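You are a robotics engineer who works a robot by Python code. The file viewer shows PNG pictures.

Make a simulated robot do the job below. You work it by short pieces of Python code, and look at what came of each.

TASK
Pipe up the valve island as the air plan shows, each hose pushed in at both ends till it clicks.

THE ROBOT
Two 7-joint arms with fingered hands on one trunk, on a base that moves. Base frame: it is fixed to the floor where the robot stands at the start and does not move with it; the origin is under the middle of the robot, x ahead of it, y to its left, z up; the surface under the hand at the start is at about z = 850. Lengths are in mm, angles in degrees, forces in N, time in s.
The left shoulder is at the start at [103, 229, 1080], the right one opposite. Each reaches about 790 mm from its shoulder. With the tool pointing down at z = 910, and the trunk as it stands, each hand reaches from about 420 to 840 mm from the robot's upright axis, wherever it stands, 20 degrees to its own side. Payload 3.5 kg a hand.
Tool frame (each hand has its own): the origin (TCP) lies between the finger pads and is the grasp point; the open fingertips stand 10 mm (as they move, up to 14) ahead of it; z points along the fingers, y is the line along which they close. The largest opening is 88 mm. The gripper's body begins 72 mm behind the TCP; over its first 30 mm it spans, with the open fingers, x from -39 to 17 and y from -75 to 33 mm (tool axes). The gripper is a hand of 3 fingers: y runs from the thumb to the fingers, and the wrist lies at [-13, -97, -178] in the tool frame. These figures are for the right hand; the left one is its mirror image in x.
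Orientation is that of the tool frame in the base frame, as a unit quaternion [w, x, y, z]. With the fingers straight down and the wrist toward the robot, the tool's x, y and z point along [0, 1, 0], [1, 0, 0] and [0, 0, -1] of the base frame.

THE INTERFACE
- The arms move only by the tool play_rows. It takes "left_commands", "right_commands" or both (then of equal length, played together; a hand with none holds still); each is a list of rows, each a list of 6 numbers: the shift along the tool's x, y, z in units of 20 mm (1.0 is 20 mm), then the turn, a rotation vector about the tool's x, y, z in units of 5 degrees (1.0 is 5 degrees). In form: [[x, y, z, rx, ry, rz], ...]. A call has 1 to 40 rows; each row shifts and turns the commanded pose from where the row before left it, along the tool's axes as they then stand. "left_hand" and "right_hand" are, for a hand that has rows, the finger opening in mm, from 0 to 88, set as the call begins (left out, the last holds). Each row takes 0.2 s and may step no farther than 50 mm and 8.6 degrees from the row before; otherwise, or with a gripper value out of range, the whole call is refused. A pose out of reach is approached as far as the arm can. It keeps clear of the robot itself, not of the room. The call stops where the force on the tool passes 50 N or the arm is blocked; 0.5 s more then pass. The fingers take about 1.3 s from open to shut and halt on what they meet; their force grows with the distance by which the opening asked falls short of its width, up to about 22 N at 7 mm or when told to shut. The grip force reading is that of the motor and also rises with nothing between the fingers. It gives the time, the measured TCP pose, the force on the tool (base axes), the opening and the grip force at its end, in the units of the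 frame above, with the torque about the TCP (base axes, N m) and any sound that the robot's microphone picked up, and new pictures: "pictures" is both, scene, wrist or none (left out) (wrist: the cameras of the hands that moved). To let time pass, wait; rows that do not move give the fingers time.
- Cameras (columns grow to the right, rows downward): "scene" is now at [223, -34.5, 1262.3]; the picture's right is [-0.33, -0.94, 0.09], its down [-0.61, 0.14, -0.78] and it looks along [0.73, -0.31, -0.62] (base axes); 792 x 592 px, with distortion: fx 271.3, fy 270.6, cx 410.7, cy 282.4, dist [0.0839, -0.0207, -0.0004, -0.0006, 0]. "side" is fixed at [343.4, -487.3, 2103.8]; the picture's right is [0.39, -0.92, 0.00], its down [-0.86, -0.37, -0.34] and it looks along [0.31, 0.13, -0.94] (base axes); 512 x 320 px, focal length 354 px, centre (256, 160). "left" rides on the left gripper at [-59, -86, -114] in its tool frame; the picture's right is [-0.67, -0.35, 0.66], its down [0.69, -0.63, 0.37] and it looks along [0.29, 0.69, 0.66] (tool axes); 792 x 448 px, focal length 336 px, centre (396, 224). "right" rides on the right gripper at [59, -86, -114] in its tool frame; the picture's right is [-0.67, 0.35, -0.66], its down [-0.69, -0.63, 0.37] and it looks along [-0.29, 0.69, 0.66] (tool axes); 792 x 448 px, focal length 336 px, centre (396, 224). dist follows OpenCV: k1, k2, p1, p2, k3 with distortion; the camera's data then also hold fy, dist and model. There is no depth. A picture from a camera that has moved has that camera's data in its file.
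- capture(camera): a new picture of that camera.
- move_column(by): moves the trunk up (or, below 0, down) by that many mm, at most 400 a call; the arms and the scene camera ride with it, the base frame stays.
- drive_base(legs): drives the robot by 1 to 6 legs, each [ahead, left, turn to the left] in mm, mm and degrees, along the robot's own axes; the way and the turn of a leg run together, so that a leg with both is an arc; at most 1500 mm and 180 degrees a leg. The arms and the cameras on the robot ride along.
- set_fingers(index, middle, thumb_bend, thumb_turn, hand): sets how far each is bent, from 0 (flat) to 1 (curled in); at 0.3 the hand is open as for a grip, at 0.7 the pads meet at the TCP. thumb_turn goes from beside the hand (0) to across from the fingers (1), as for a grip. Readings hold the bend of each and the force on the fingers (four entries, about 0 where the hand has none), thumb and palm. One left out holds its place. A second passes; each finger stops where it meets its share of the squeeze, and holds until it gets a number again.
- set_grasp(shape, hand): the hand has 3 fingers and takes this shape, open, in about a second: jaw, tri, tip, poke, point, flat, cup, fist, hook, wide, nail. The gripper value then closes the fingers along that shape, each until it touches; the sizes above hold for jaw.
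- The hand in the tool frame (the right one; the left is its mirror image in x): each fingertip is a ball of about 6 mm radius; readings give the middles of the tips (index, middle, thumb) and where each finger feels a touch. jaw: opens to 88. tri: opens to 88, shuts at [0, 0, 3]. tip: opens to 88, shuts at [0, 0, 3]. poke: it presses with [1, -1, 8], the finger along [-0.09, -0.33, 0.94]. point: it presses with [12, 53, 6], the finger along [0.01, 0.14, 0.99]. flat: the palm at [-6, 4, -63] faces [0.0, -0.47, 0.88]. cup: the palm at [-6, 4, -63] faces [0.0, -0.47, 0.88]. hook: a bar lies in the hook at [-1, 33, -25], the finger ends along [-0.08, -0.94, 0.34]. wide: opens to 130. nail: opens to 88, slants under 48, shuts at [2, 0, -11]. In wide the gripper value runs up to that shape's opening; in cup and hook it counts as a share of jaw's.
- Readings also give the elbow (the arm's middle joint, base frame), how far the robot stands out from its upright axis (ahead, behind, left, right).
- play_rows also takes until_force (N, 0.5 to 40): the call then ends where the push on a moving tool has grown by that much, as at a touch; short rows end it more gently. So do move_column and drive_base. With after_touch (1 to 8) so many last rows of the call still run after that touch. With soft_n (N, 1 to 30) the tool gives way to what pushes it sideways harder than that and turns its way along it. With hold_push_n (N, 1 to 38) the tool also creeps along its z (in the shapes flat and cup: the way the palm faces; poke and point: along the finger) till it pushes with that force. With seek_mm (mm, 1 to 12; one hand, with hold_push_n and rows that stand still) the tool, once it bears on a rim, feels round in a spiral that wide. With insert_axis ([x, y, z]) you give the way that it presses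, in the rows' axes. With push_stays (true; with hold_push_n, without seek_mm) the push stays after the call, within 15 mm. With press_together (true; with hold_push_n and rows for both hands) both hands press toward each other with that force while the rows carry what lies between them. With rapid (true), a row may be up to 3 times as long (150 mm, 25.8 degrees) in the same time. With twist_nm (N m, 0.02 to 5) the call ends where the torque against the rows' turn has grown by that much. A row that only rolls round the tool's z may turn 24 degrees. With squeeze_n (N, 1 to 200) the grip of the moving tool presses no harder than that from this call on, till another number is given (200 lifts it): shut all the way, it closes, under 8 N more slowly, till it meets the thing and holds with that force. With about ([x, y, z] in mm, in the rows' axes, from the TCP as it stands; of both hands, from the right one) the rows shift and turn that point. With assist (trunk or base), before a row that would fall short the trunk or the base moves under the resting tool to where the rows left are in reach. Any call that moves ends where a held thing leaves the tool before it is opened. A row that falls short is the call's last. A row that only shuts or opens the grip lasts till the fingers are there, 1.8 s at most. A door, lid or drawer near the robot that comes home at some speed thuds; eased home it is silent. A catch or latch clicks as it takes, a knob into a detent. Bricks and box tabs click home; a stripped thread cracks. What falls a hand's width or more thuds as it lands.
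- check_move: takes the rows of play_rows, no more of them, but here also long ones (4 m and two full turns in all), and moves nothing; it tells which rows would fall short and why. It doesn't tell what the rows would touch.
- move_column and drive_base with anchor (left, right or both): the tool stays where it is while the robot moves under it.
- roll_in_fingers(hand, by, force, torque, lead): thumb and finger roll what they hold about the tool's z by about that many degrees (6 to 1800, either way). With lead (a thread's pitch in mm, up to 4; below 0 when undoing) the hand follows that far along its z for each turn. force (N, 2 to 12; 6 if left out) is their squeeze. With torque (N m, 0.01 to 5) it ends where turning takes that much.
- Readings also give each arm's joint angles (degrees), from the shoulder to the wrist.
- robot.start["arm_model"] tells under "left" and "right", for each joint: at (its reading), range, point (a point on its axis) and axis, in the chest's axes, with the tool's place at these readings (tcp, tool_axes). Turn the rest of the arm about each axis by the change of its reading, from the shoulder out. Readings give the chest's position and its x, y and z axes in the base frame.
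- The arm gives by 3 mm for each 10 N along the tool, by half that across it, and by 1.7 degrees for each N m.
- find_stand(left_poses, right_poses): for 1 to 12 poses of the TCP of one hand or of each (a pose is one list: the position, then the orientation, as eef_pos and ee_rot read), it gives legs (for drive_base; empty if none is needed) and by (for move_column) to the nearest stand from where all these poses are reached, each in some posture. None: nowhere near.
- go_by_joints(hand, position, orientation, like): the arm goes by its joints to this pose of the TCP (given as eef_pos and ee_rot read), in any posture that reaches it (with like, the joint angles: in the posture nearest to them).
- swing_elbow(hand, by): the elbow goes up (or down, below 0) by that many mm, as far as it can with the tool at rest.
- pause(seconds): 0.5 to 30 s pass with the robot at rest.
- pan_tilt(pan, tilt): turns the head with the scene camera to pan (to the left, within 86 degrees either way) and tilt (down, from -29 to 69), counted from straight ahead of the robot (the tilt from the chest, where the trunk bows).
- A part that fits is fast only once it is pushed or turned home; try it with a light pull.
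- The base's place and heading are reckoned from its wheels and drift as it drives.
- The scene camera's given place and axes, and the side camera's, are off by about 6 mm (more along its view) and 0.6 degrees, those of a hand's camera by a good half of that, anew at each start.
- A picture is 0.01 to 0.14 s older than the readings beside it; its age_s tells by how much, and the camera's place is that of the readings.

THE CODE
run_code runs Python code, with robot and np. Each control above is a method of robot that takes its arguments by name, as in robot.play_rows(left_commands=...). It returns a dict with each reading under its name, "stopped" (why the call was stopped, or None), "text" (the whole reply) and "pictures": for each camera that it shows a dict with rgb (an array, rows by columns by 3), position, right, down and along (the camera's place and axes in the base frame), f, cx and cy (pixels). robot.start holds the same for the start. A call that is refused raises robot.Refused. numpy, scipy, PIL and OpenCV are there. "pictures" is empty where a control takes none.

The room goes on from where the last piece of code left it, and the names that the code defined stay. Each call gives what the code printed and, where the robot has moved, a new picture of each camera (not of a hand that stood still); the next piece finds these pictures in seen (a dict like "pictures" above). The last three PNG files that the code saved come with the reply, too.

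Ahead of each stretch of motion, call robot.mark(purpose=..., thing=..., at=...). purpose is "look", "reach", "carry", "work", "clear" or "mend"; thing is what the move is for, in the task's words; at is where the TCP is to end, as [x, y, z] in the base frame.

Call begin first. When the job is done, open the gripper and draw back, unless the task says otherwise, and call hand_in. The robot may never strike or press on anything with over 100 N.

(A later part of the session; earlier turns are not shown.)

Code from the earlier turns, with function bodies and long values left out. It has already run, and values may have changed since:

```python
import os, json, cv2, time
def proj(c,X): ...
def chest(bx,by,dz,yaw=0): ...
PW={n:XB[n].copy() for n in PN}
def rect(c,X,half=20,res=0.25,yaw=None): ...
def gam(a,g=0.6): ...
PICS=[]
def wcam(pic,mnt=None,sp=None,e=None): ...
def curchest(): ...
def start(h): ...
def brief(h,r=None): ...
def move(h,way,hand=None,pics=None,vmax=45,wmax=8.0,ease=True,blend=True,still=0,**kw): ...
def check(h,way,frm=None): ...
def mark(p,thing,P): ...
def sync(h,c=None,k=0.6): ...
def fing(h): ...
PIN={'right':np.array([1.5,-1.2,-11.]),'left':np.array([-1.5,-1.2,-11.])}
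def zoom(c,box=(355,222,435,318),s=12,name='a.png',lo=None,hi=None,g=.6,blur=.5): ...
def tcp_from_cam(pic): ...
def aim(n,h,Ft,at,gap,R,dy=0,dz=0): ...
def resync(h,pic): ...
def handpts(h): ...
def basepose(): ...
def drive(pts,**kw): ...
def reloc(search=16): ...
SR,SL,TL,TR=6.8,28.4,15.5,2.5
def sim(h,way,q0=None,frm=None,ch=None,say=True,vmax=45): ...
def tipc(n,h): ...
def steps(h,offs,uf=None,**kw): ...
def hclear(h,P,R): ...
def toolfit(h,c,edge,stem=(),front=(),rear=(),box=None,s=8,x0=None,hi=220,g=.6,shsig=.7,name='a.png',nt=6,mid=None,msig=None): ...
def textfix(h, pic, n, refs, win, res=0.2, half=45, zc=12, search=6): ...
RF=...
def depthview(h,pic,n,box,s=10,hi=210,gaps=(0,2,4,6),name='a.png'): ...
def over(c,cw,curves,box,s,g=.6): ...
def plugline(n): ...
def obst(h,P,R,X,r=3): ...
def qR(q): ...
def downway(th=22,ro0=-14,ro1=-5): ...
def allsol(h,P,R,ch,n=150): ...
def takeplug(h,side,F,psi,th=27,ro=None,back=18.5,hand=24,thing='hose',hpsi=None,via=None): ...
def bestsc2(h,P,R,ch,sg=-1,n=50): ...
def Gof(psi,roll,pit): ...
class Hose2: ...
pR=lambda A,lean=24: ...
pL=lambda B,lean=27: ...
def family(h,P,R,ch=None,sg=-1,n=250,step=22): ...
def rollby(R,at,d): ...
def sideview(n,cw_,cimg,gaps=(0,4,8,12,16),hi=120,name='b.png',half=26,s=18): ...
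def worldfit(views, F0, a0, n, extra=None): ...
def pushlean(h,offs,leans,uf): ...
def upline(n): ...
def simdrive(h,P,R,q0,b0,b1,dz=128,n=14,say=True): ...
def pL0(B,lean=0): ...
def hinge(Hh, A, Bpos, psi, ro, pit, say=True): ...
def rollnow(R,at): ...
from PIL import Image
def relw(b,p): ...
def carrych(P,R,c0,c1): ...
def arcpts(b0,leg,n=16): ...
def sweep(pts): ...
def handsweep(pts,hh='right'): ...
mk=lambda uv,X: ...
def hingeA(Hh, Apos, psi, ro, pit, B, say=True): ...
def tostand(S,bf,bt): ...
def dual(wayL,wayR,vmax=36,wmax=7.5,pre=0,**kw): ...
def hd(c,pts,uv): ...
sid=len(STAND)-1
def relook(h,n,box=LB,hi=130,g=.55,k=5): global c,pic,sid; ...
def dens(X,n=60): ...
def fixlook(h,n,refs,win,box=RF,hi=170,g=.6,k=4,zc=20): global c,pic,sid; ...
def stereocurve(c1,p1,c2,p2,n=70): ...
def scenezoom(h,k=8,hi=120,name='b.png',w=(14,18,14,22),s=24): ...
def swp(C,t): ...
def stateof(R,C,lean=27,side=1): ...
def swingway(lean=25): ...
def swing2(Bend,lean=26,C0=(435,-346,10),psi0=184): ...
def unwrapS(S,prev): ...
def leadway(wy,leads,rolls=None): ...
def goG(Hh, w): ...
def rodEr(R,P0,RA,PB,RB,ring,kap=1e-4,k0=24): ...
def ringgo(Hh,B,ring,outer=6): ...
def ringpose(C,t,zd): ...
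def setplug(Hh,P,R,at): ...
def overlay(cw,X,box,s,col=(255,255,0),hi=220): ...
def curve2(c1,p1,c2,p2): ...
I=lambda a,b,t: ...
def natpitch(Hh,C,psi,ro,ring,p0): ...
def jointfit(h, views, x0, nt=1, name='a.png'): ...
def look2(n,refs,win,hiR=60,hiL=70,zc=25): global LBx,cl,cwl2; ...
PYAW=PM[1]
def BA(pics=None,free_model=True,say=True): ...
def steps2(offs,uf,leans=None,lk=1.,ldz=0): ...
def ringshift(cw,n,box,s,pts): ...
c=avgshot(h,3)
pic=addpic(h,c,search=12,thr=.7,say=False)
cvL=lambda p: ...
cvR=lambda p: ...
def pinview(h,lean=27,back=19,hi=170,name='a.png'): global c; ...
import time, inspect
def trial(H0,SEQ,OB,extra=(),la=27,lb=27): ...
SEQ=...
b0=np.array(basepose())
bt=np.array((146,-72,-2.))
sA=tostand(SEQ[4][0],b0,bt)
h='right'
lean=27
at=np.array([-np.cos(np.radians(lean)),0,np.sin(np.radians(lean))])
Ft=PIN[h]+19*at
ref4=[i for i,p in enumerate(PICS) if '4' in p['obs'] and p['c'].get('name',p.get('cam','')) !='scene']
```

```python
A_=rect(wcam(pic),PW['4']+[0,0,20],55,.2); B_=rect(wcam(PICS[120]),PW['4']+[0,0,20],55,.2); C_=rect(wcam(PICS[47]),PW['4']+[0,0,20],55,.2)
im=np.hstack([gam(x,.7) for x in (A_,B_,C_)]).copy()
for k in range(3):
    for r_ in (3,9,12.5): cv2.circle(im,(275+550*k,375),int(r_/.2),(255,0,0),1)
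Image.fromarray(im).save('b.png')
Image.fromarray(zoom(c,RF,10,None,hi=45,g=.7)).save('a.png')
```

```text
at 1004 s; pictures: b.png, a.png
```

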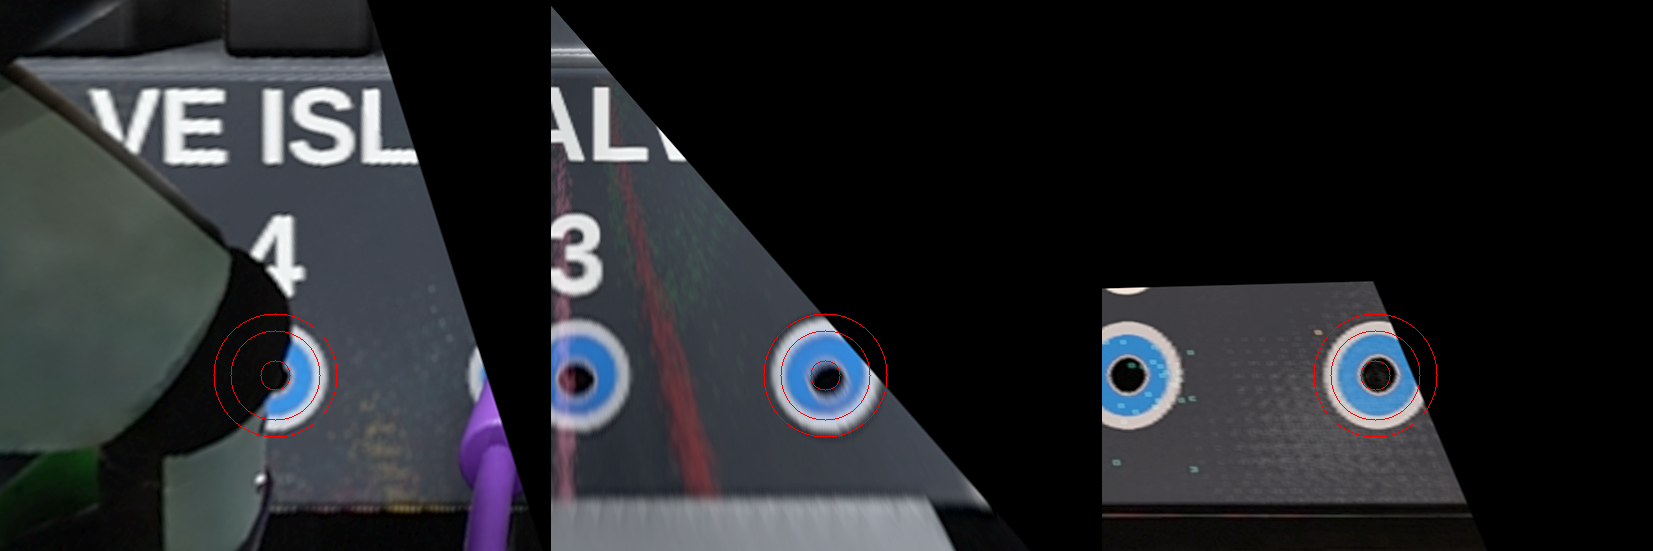

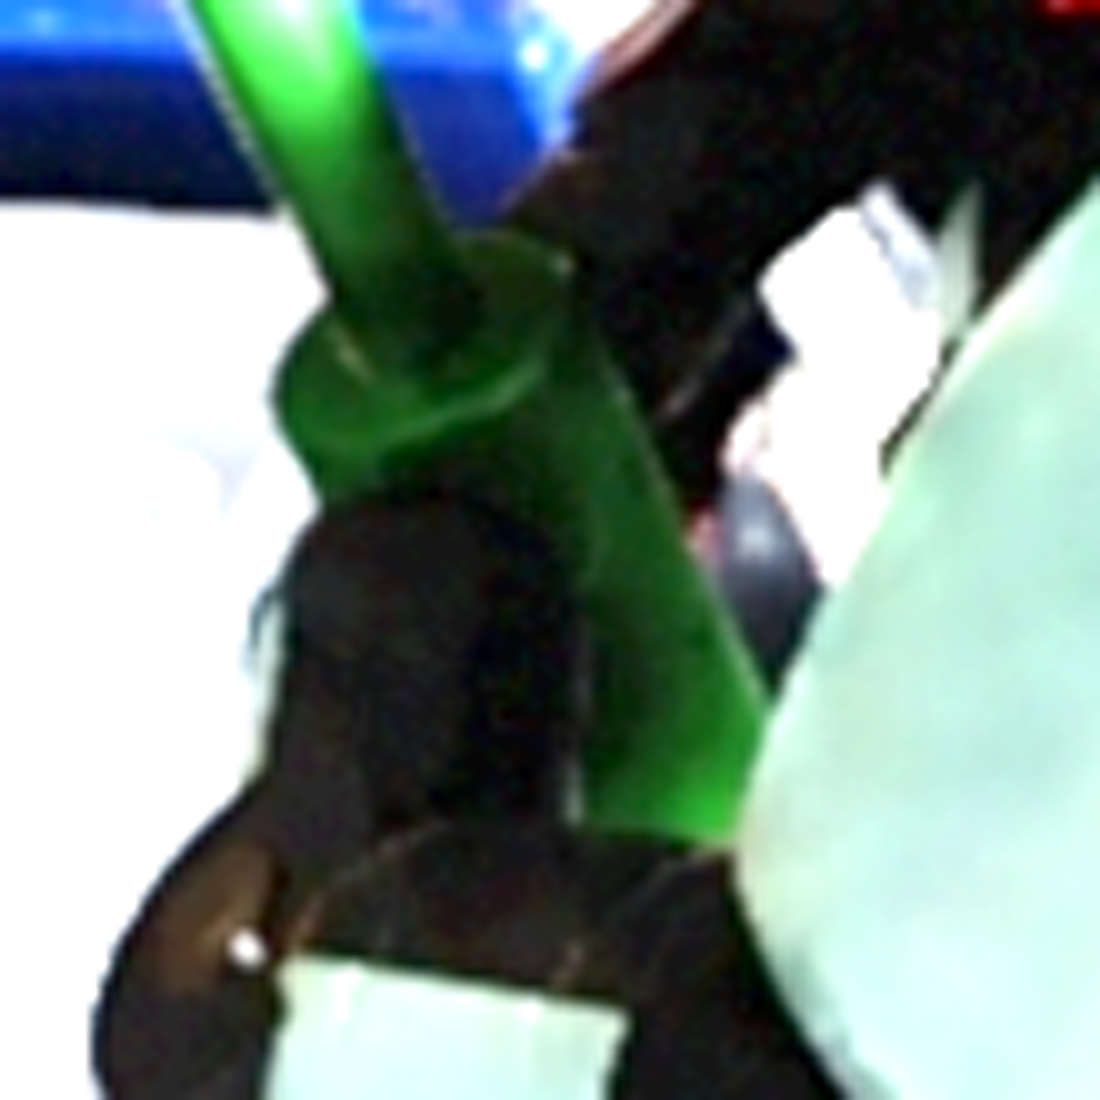

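```python
cw=wcam(pic); c2=ringshift(cw,'4',(340,300,520,448),6,[(335,372),(331,410),(342,452),(375,488),(430,506),(480,494),(515,468)])
pic['obs']['4']=proj(c2,PW['4'])[0]; BA([p for p in PICS if p['s']==sid][-10:],free_model=False,say=False); resync(h,pic); print(tcp_from_cam(pic)[0].round(1),start(h)[0].round(1))
Ft,at=toolfit(h,c,[(600,345),(640,430),(690,535),(740,645),(765,702),(290,450),(314,497)],rear=[(272,395),(288,348),(322,310),(470,232),(520,231),(558,252)],box=RF,s=10,x0=(Ft,at),nt=3,hi=45)
tipc('4',h); cw_,bx=scenezoom(h)
```

```text
ring shift [ 0.42  1.69 11.  ] [ 0.13 -0.03 -0.11 -0.18  0.26  0.13 -0.2  -0.  ]
[ 760.8 -220.6 1031. ] [ 760.9 -220.3 1030.6]
front [-15.5  -3.2  -2.4] axis [-0.93 -0.08  0.36] +- [3.5 4.5] lean 21.1 yaw -4.9 shift/bias [-0.6  0.4 -0.3] tip [-29.9  -4.4   3.2] +- [0.8 2.8 2. ]
  res [-0.8 -0.5  0.   0.  -0.2  0.4  0.5 -0.6 -0.9 -1.   0.8  1.1  0.5  0.4 -0.1 -0.3  0.3 -0.6  0.2  0.2 -0.7] pinch behind front 20.3 mid [  3.2  -1.4 -10.1] 3
  tip (est) rel port [-38.2  -1.   13.7] heading -6.4 pitch 5.9
at 1004 s; pictures: a.png, b.png
```

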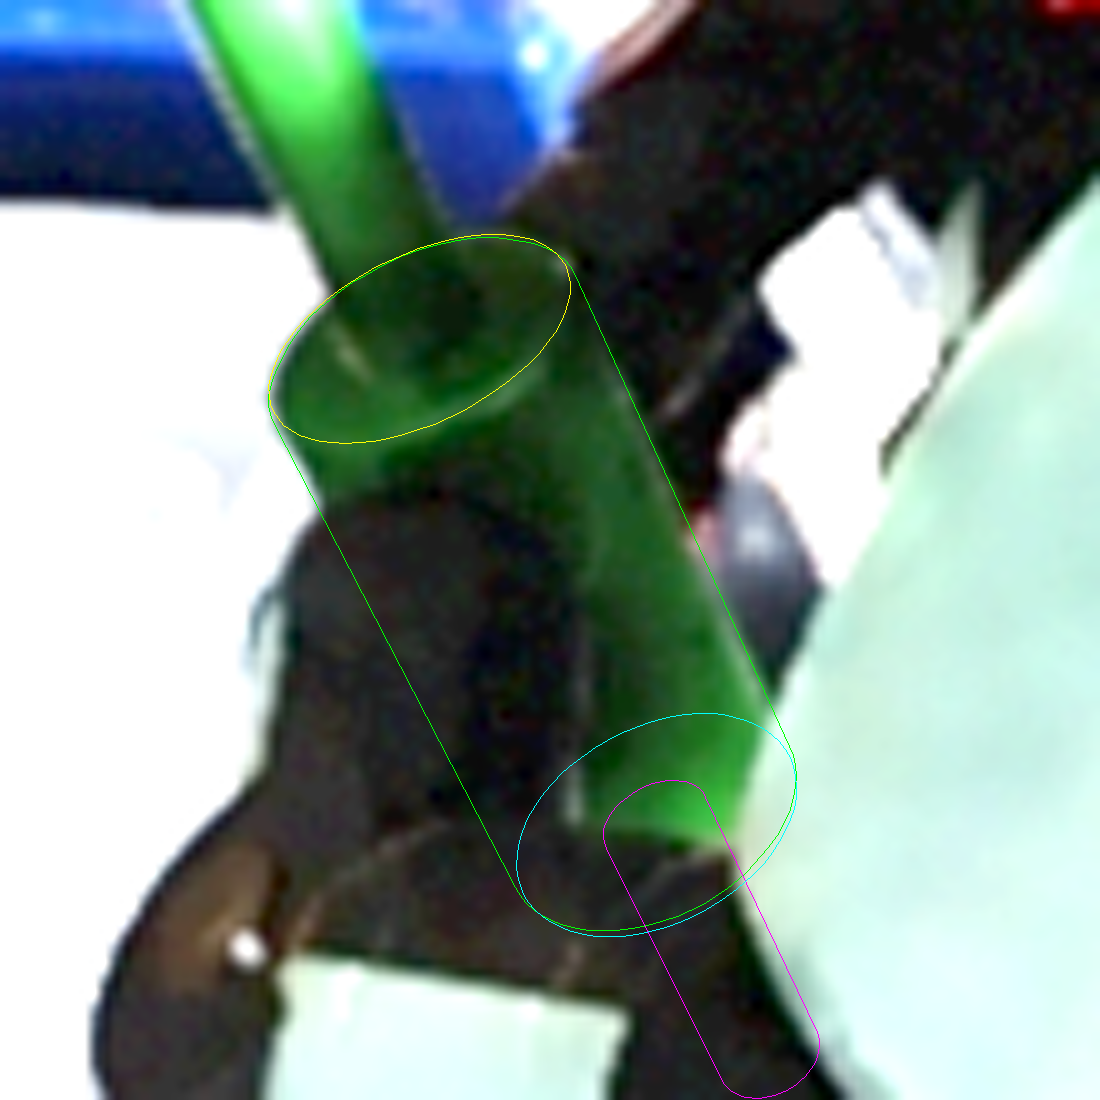

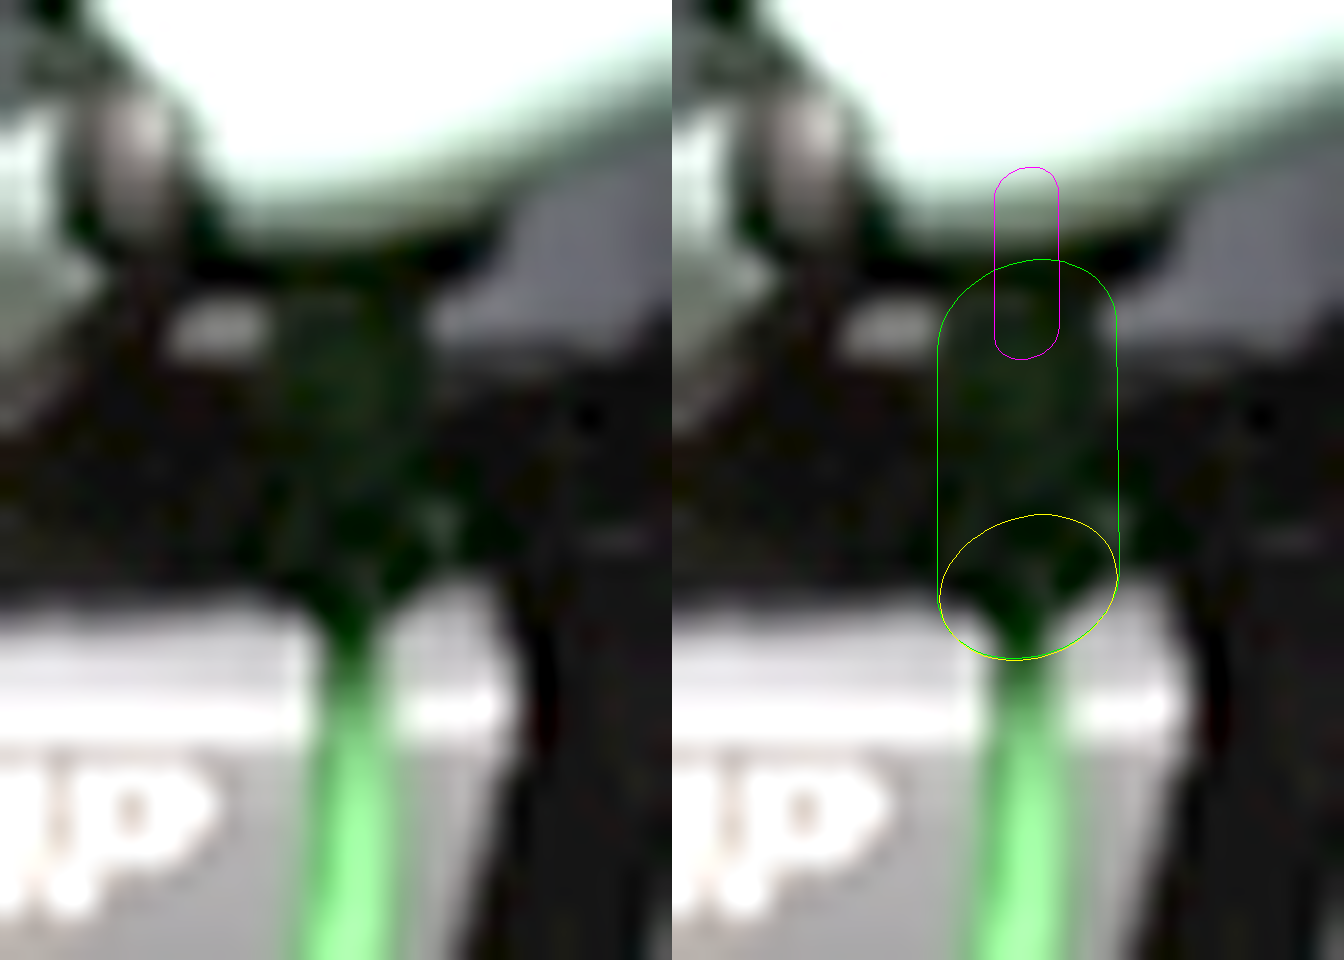

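```python
ref4=[len(PICS)-2] if PICS[-2] is pic else [i for i,p in enumerate(PICS) if p is pic]; print(ref4)
E4=[(600,345),(640,430),(690,535),(740,645),(765,702),(290,450),(314,497)]; R4=[(272,395),(288,348),(322,310),(470,232),(520,231),(558,252)]
Ft,at=toolfit(h,c,E4,rear=R4,box=RF,s=10,x0=(Ft,at),nt=3,hi=45,scn=(cw_,np.array(bx),24,[(-2,(350,330),np.array([.2,5])),(-36,(353,670),np.array([.2,5]))]))
tipc('4',h)
Ft2,at2=toolfit(h,c,E4,rear=R4+[(450,423),(510,395),(545,355)],box=RF,s=10,x0=(Ft,at),nt=3,hi=45,scn=(cw_,np.array(bx),24,[(-2,(350,330),np.array([.2,5])),(-36,(353,670),np.array([.2,5]))]))
```

```text
[276]
front [-15.6  -2.9  -2.2] axis [-0.93 -0.08  0.36] +- [0.8 0.8] lean 21.3 yaw -4.8 shift/bias [-0.5  0.4 -0.3] tip [-30.   -4.1   3.4] +- [0.4 0.5 0.6]
  res [-0.8 -0.5  0.   0.  -0.2  0.4  0.5 -0.5 -0.8 -1.   0.8  1.2  0.5  0.4 -0.2 -0.4 -0.1 -0.7 -0.  -0.  -0.6  0.2  0.2  0.2 -0.1] pinch behind front 20.4 mid [  3.2  -1.4 -10.1] 3
  tip (est) rel port [-38.1  -0.7  13.5] heading -6.2 pitch 5.8
front [-15.6  -2.7  -2. ] axis [-0.93 -0.07  0.38] +- [0.6 0.6] lean 22.0 yaw -4.2 shift/bias [-0.5  0.4 -0.3] tip [-29.9  -3.8   3.8] +- [0.4 0.4 0.5]
  res [-1.  -0.6  0.   0.2  0.   0.4  0.5 -0.2 -0.6 -0.8  1.   1.4  0.6 -0.1  1.1  0.   0.4 -0.1 -0.4 -0.1 -0.7 -0.  -0.  -0.6 -0.3  0.2  0.8 -0.1] pinch behind front 20.5 mid [  3.2  -1.4 -10.1] 3
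at 1004 s; pictures: a.png
```

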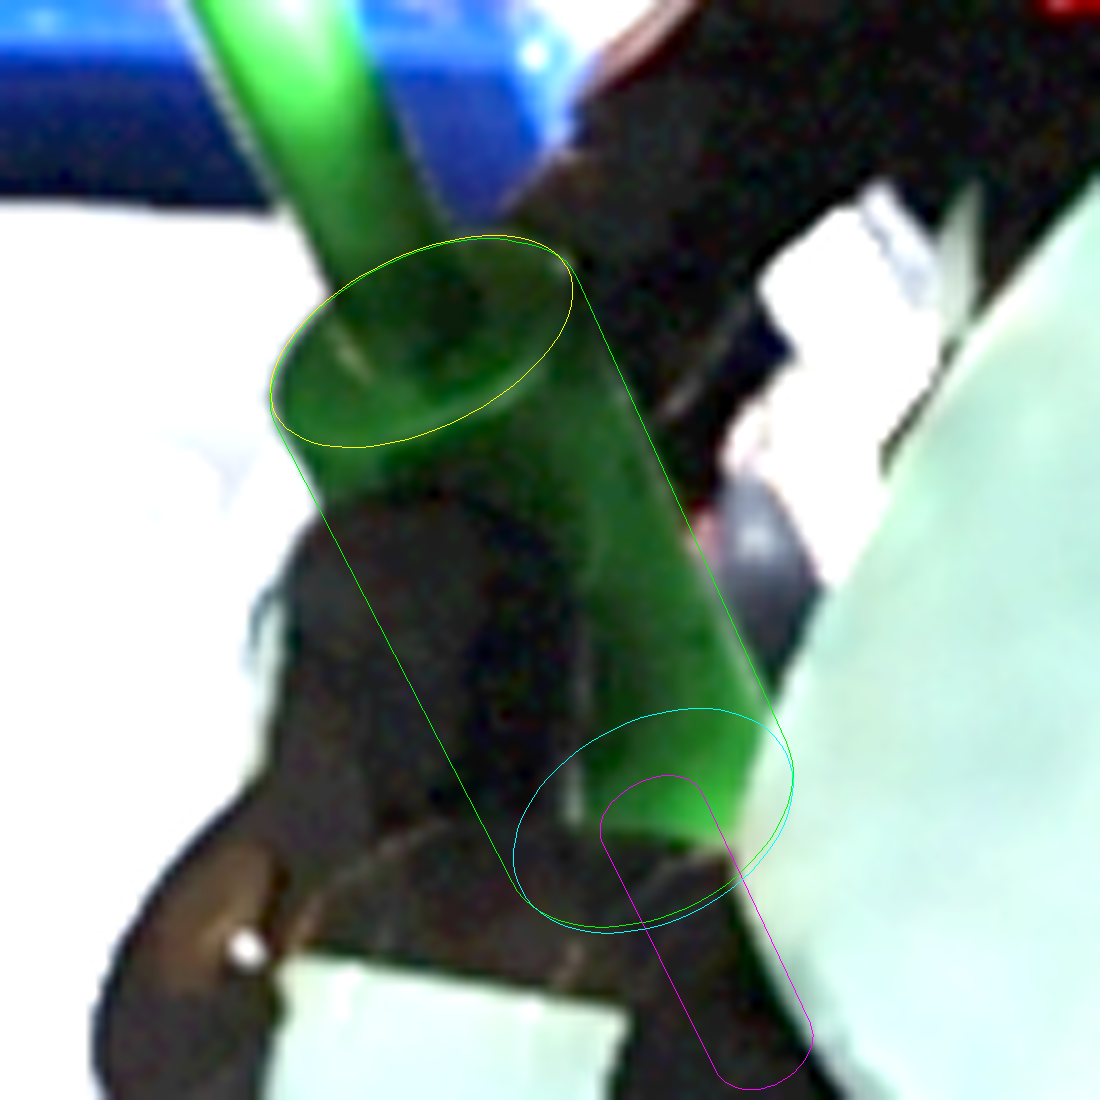

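```python
Ft,at=(Ft+Ft2)/2,(at+at2)/2; at/=np.linalg.norm(at)
NB=np.vstack([plugline('3'),plugline('5')])
for ln,ps,ro in ((22,2,5),(24,2,5),(26,2,5),(24,2,10),(24,0,5),(24,4,5)):
    R_=pR(np.array((0,0,0,ps,ro,0.)),ln)[1]; P_,_=aim('4',h,Ft,at,-TL,R_); a_=R_@at
    print(ln,ps,ro,'head %.1f pitch %.1f'%(np.degrees(np.arctan2(a_[1],a_[0]))-PYAW,np.degrees(np.arcsin(a_[2]))),hclear(h,P_,R_),'nb',obst(h,P_,R_,NB,7))
print(handpts(h).round())
P_,R_=pR(np.array((810,-125,177,-1,5,0.)),26); print('red had',hclear(h,P_,R_))
```

```text
22 2 5 head -1.1 pitch -0.1 [86. 72. 19. 21. 17. 19. 13. 53.] nb 8.0
24 2 5 head -1.3 pitch 1.9 [88. 74. 22. 23. 19. 20. 14. 55.] nb 7.0
26 2 5 head -1.5 pitch 3.9 [90. 76. 25. 25. 21. 21. 15. 57.] nb 5.0
24 2 10 head -1.5 pitch 1.5 [88. 72. 20. 22. 19. 20. 14. 48.] nb 3.0
24 0 5 head -3.3 pitch 1.9 [91. 76. 24. 23. 18. 19. 15. 58.] nb 8.0
24 4 5 head 0.7 pitch 1.9 [85. 71. 21. 22. 19. 21. 12. 52.] nb 6.0
[[  59.  -86. -114.   22.]
 [  30.  -75. -118.   15.]
 [ -13.  -45. -108.   32.]
 [  -8.  -15.  -85.   20.]
 [  -5.   15.  -70.   20.]
 [   0.   30.  -40.   12.]
 [   0.  -35.  -40.   15.]]
red had [95. 79. 27. 25. 20. 19. 16. 62.]
at 1004 s; pictures: none, as the robot has not moved
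```

```python
R4_=pR(np.array((0,0,0,2,3,0.)),23.5)[1]; tgt=aim('4',h,Ft,at,20,R4_); print(check(h,[tgt]))
mark('carry','green hose plug to port 4',tgt[0])
r=move(h,[tgt],vmax=14)
fixlook(h,'4',ref4,(-18,22,36,60),hi=60,k=6,zc=25); cw_,bx=scenezoom(h,hi=90)
```

```text
('every row is in reach', 2)
right t=1004.9 P=[ 773.7 -221.8 1020.8] F=[-0.5 -0.5 -0.3] M=[-0.02  0.04  0.01] w=6.6 g=22.1 q=[ 118   44 -137   70    7   44   48] el=[ 466. -397. 1320.] err=[-4.3 -0.1  1.4] 0.5deg
   left_touch : [[-2.4, 4.8, -11.6], None, [-2.6, -7.5, -10.6]]
   right_touch : [[3.2, 5.7, -9.7], None, [3.6, -8.2, -10.1]]
   right joints allow a turn about the tool's z of : [150.0, -60.0]
[[-1.4, 0.0, 0.99]]
{'OUT': [-0.2, 0.0], 'SUCK': [0.2, -0.0], '4': [-0.0, -0.0]}
cam [ 775.4 -221.9 1020.4] read [ 773.5 -222.2 1020.8] used [ 775.7 -221.9 1020.2]
  tip (est) rel port [-22.4  -0.4   0.9] heading -1.4 pitch 1.8
at 1005 s; pictures: scene, right, side, a.png, b.png
```

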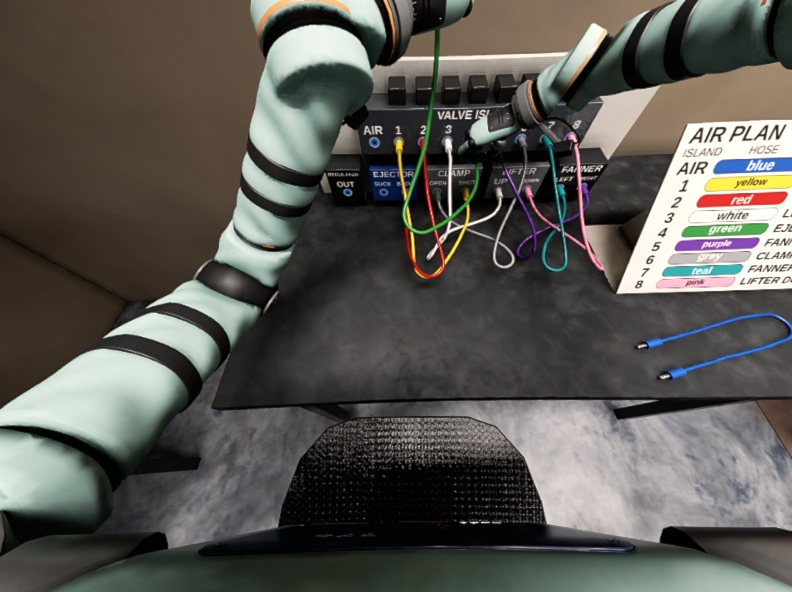

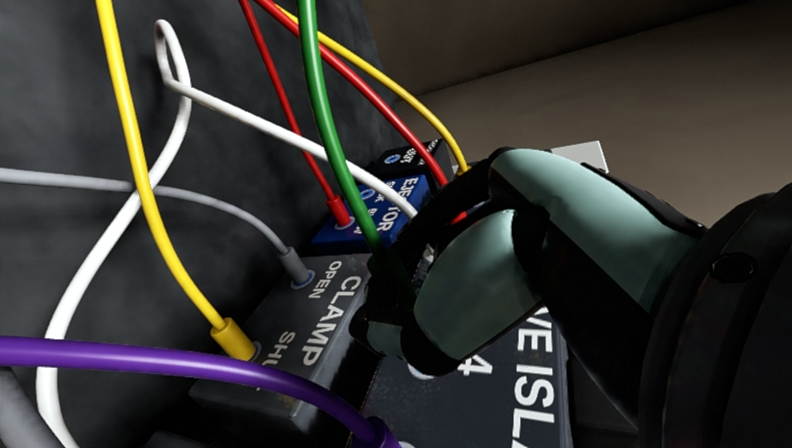

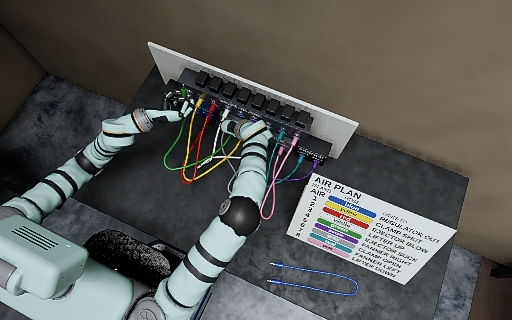

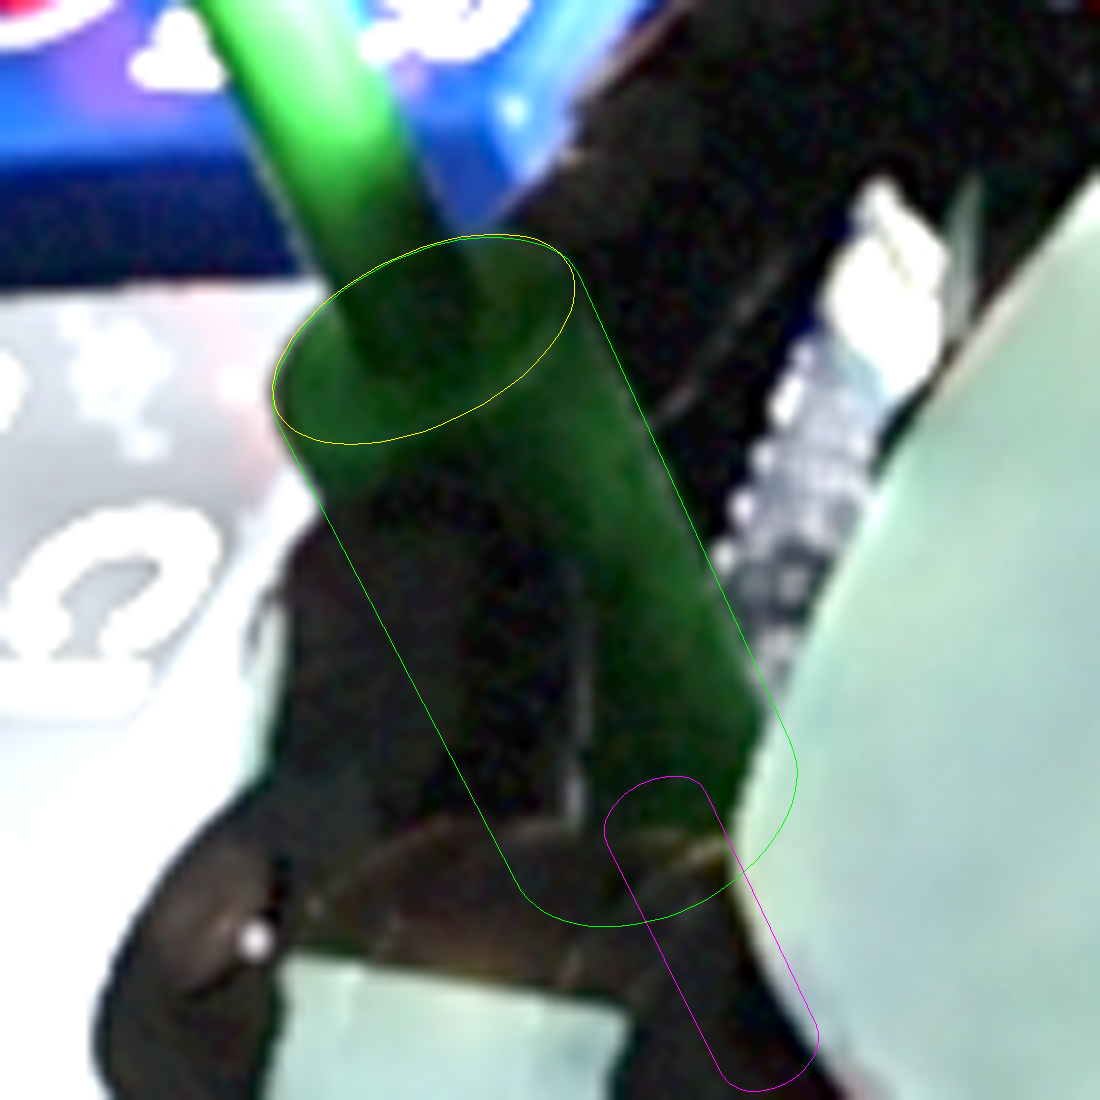

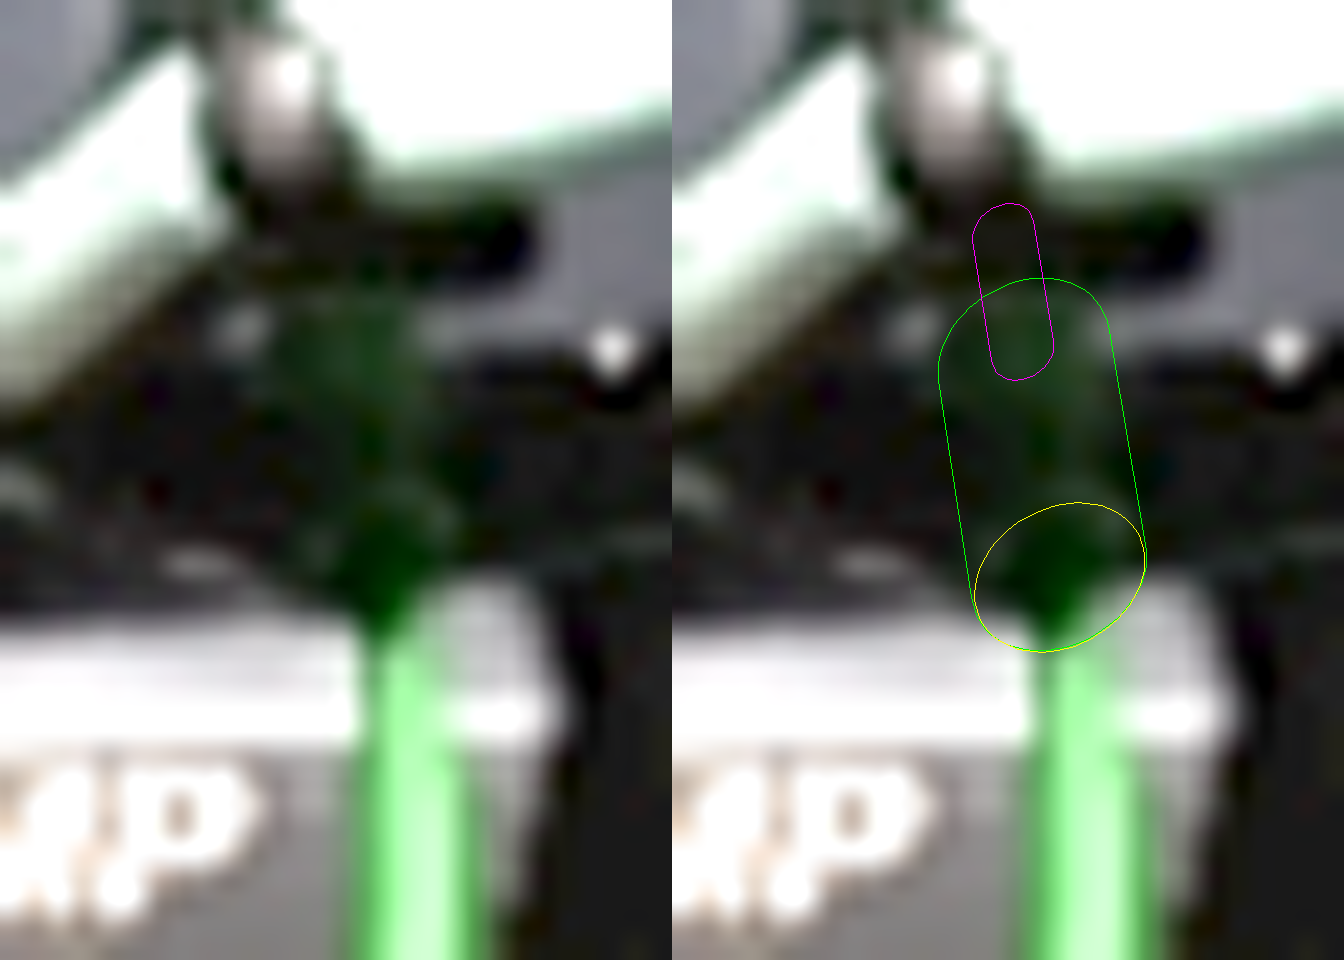

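```python
tgt=aim('4',h,Ft,at,7,R4_); r=move(h,[tgt],vmax=10)
fixlook(h,'4',ref4,(-18,22,36,60),hi=60,k=6,zc=25); cw_,bx=scenezoom(h,hi=90)
```

```text
right t=1006.4 P=[ 791.2 -222.4 1020.2] F=[-0.5  0.  -0.4] M=[ 0.02  0.   -0.01] w=6.6 g=22.3 q=[ 115   42 -134   63    2   48   50] el=[ 474. -389. 1305.] err=[ 0.2 -0.6  0.8] 0.4deg
   left_touch : [[-2.5, 4.6, -10.4], None, [-3.6, -8.0, -10.6]]
   right_touch : [[2.9, 4.9, -9.8], None, [2.8, -7.3, -10.0]]
   right joints allow a turn about the tool's z of : [150.0, -40.0]
[[0.8, -0.2, 0.99]]
{'OUT': [-0.1, -0.0], 'SUCK': [0.2, 0.0], '4': [-0.1, 0.0]}
cam [ 792.1 -220.8 1019.9] read [ 790.8 -222.4 1020.2] used [ 791.6 -221.4 1019.8]
  tip (est) rel port [-6.4  0.4  0.3] heading -1.3 pitch 1.4
at 1006 s; pictures: scene, right, side, a.png, b.png
```

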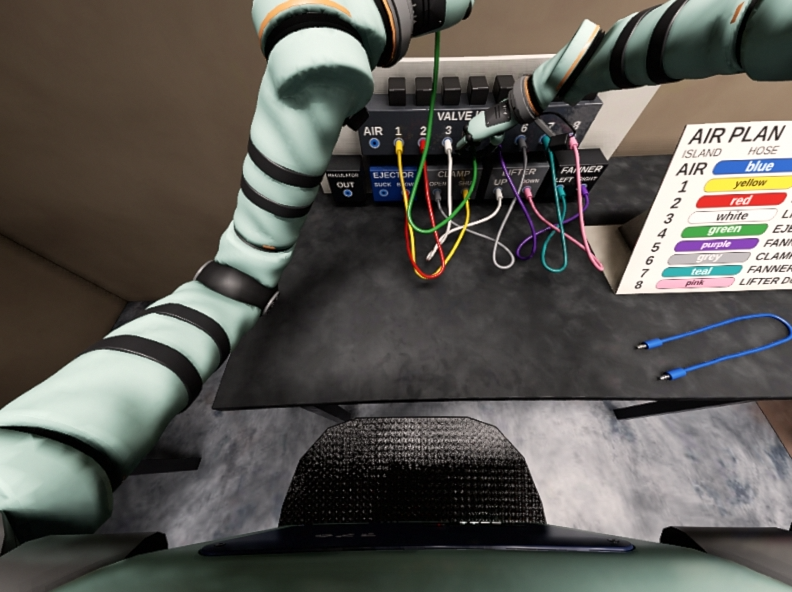

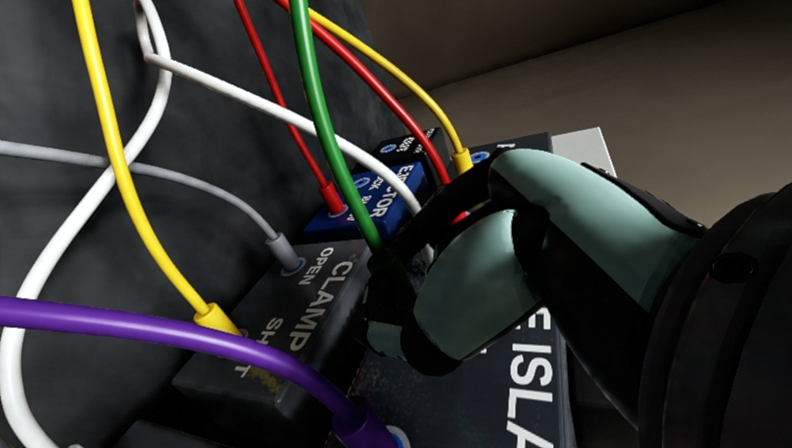

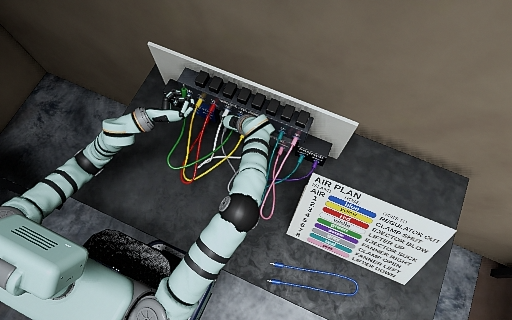

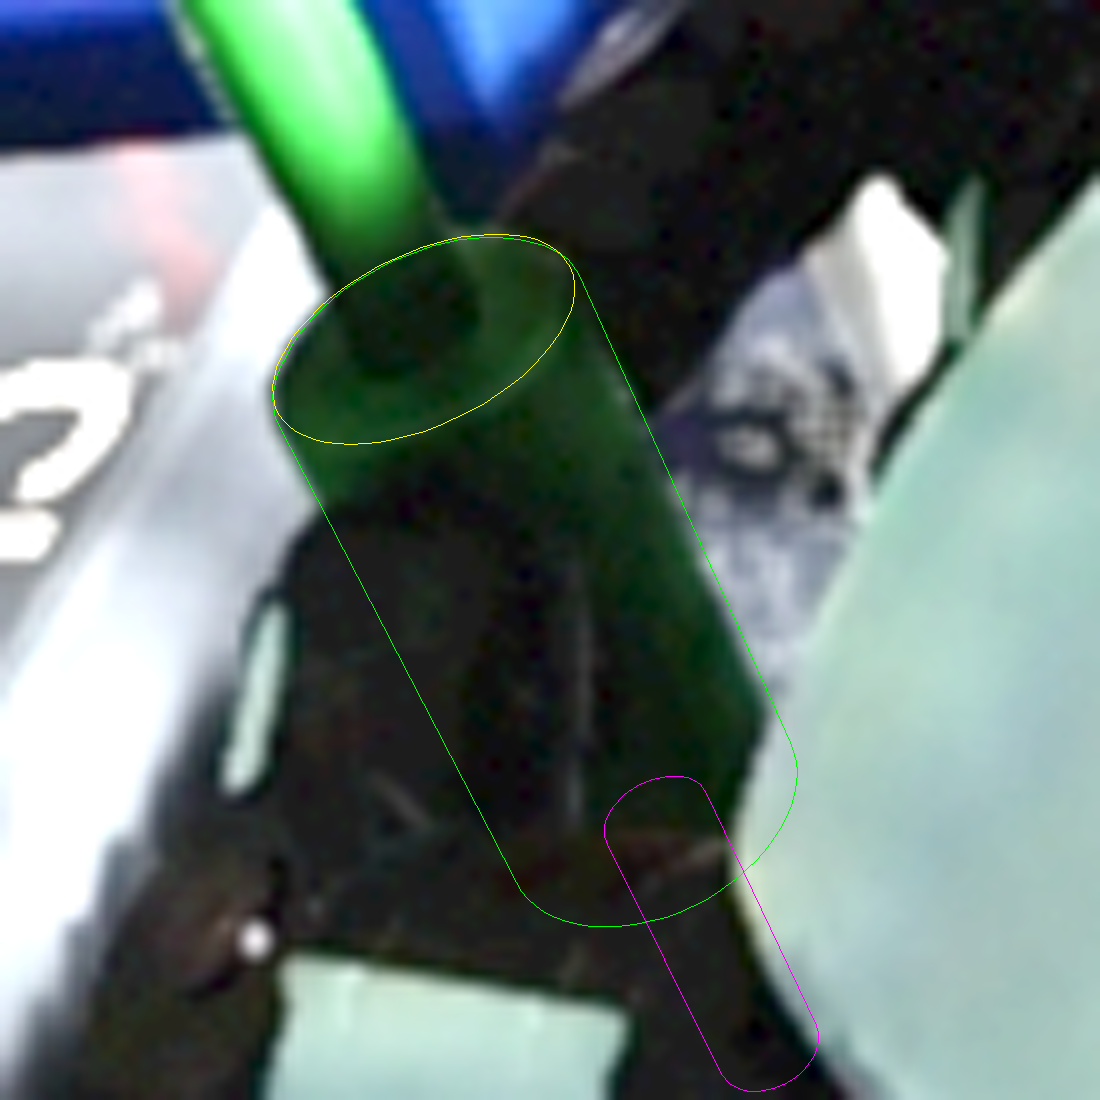

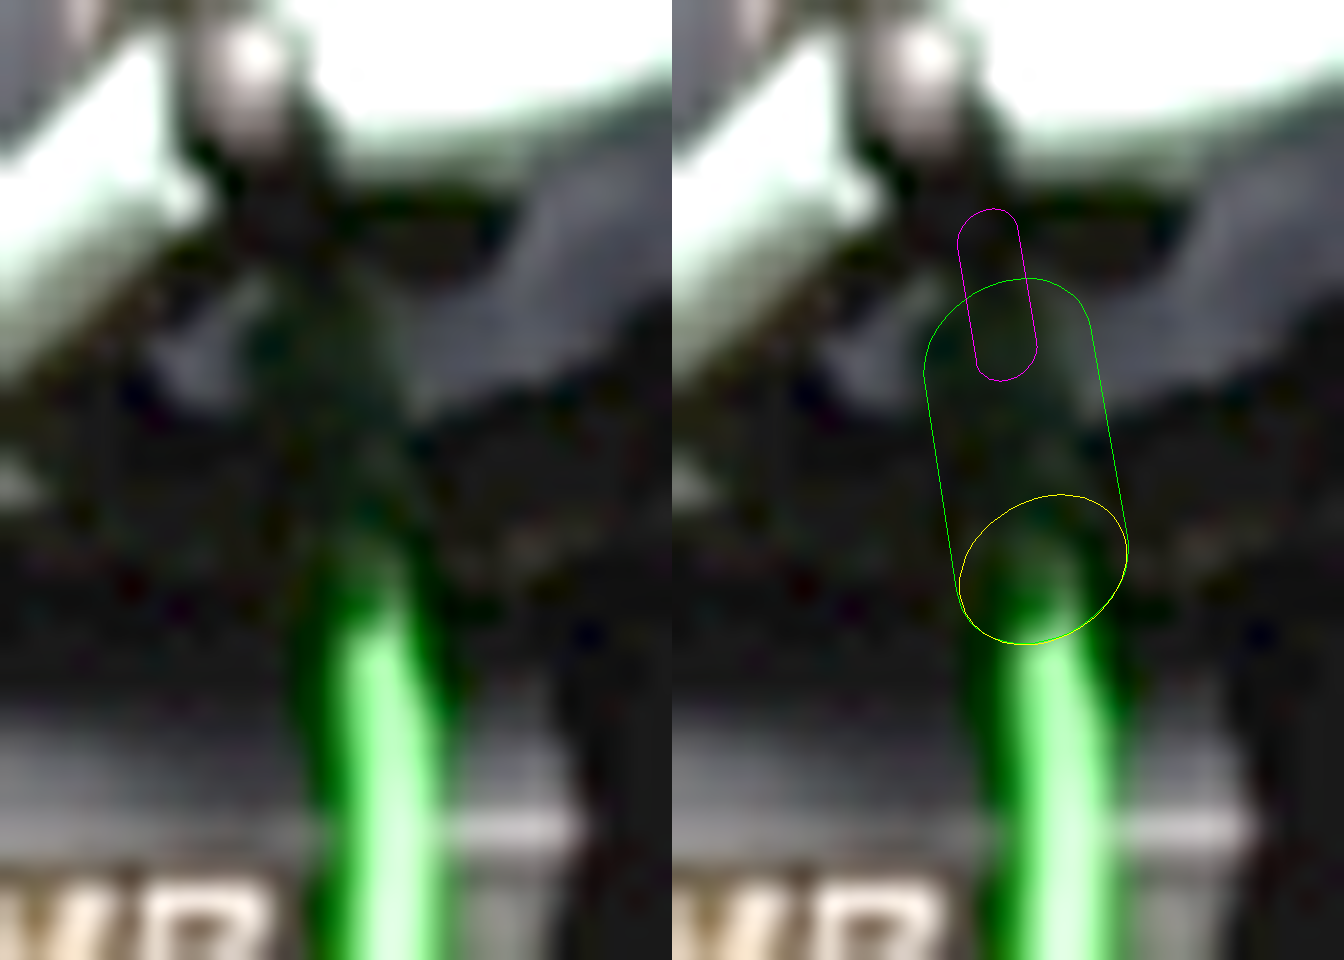

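```python
mark('work','green hose plug into port 4',aim('4',h,Ft,at,-TL,R4_)[0])
r=steps(h,[(2.5,-.8,-.3),(5,-.9,-.3),(7.5,-.9,-.3),(10,-.9,-.3),(12,-.9,-.3)],uf=4.5); print(r['stopped']); tipc('4',h)
fixlook(h,'4',ref4,(-18,22,36,60),hi=60,k=4,zc=25)
```

```text
right t=1007.9 P=[ 797.2 -220.8 1020.2] F=[-2.1 -0.9  1. ] M=[ 0.01 -0.02 -0.04] w=6.4 g=22.2 q=[ 112   41 -130   59   -3   50   53] el=[ 477. -385. 1290.] err=[-6.3  1.7  0.7] 0.1deg
  STOPPED: stopped in row 5 (right hand): the force on the tool changed by as much as was asked; the commanded pose now lies on the row's line, as far along as the tool got
   left_touch : [[-3.6, 5.8, -11.3], None, [-3.3, -8.1, -11.5]]
   right_touch : [[2.5, 6.1, -9.3], None, [2.1, -8.1, -10.5]]
   right joints allow a turn about the tool's z of : [160.0, -30.0]
   stopped in row 5 (right hand) : the force on the tool changed by as much as was asked; the commanded pose now lies on the row's line, as far along as the tool got
  tips [[3.1, 7.8, -11.1], [-7.3, -2.4, -49.4], [1.9, -12.0, -12.7]] ff [20.3, 0.0, 0.0, 0.1, 20.8, 0.0] touch [[2.5, 6.1, -9.3], None, [2.1, -8.1, -10.5]]
stopped in row 5 (right hand): the force on the tool changed by as much as was asked; the commanded pose now lies on the row's line, as far along as the tool got
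  tip (est) rel port [-0.8  1.   0.7] heading -1.5 pitch 1.4
[[0.6, -0.4, 0.99]]
{'OUT': [-0.0, -0.0], 'SUCK': [0.1, 0.0], '4': [-0.1, -0.0]}
cam [ 798.8 -221.3 1019.4] read [ 797.2 -220.8 1020.2] used [ 798.3 -221.1 1019.6]
  tip (est) rel port [0.3 0.8 0.1] heading -1.4 pitch 1.3
at 1008 s; pictures: scene, right, side, a.png
```

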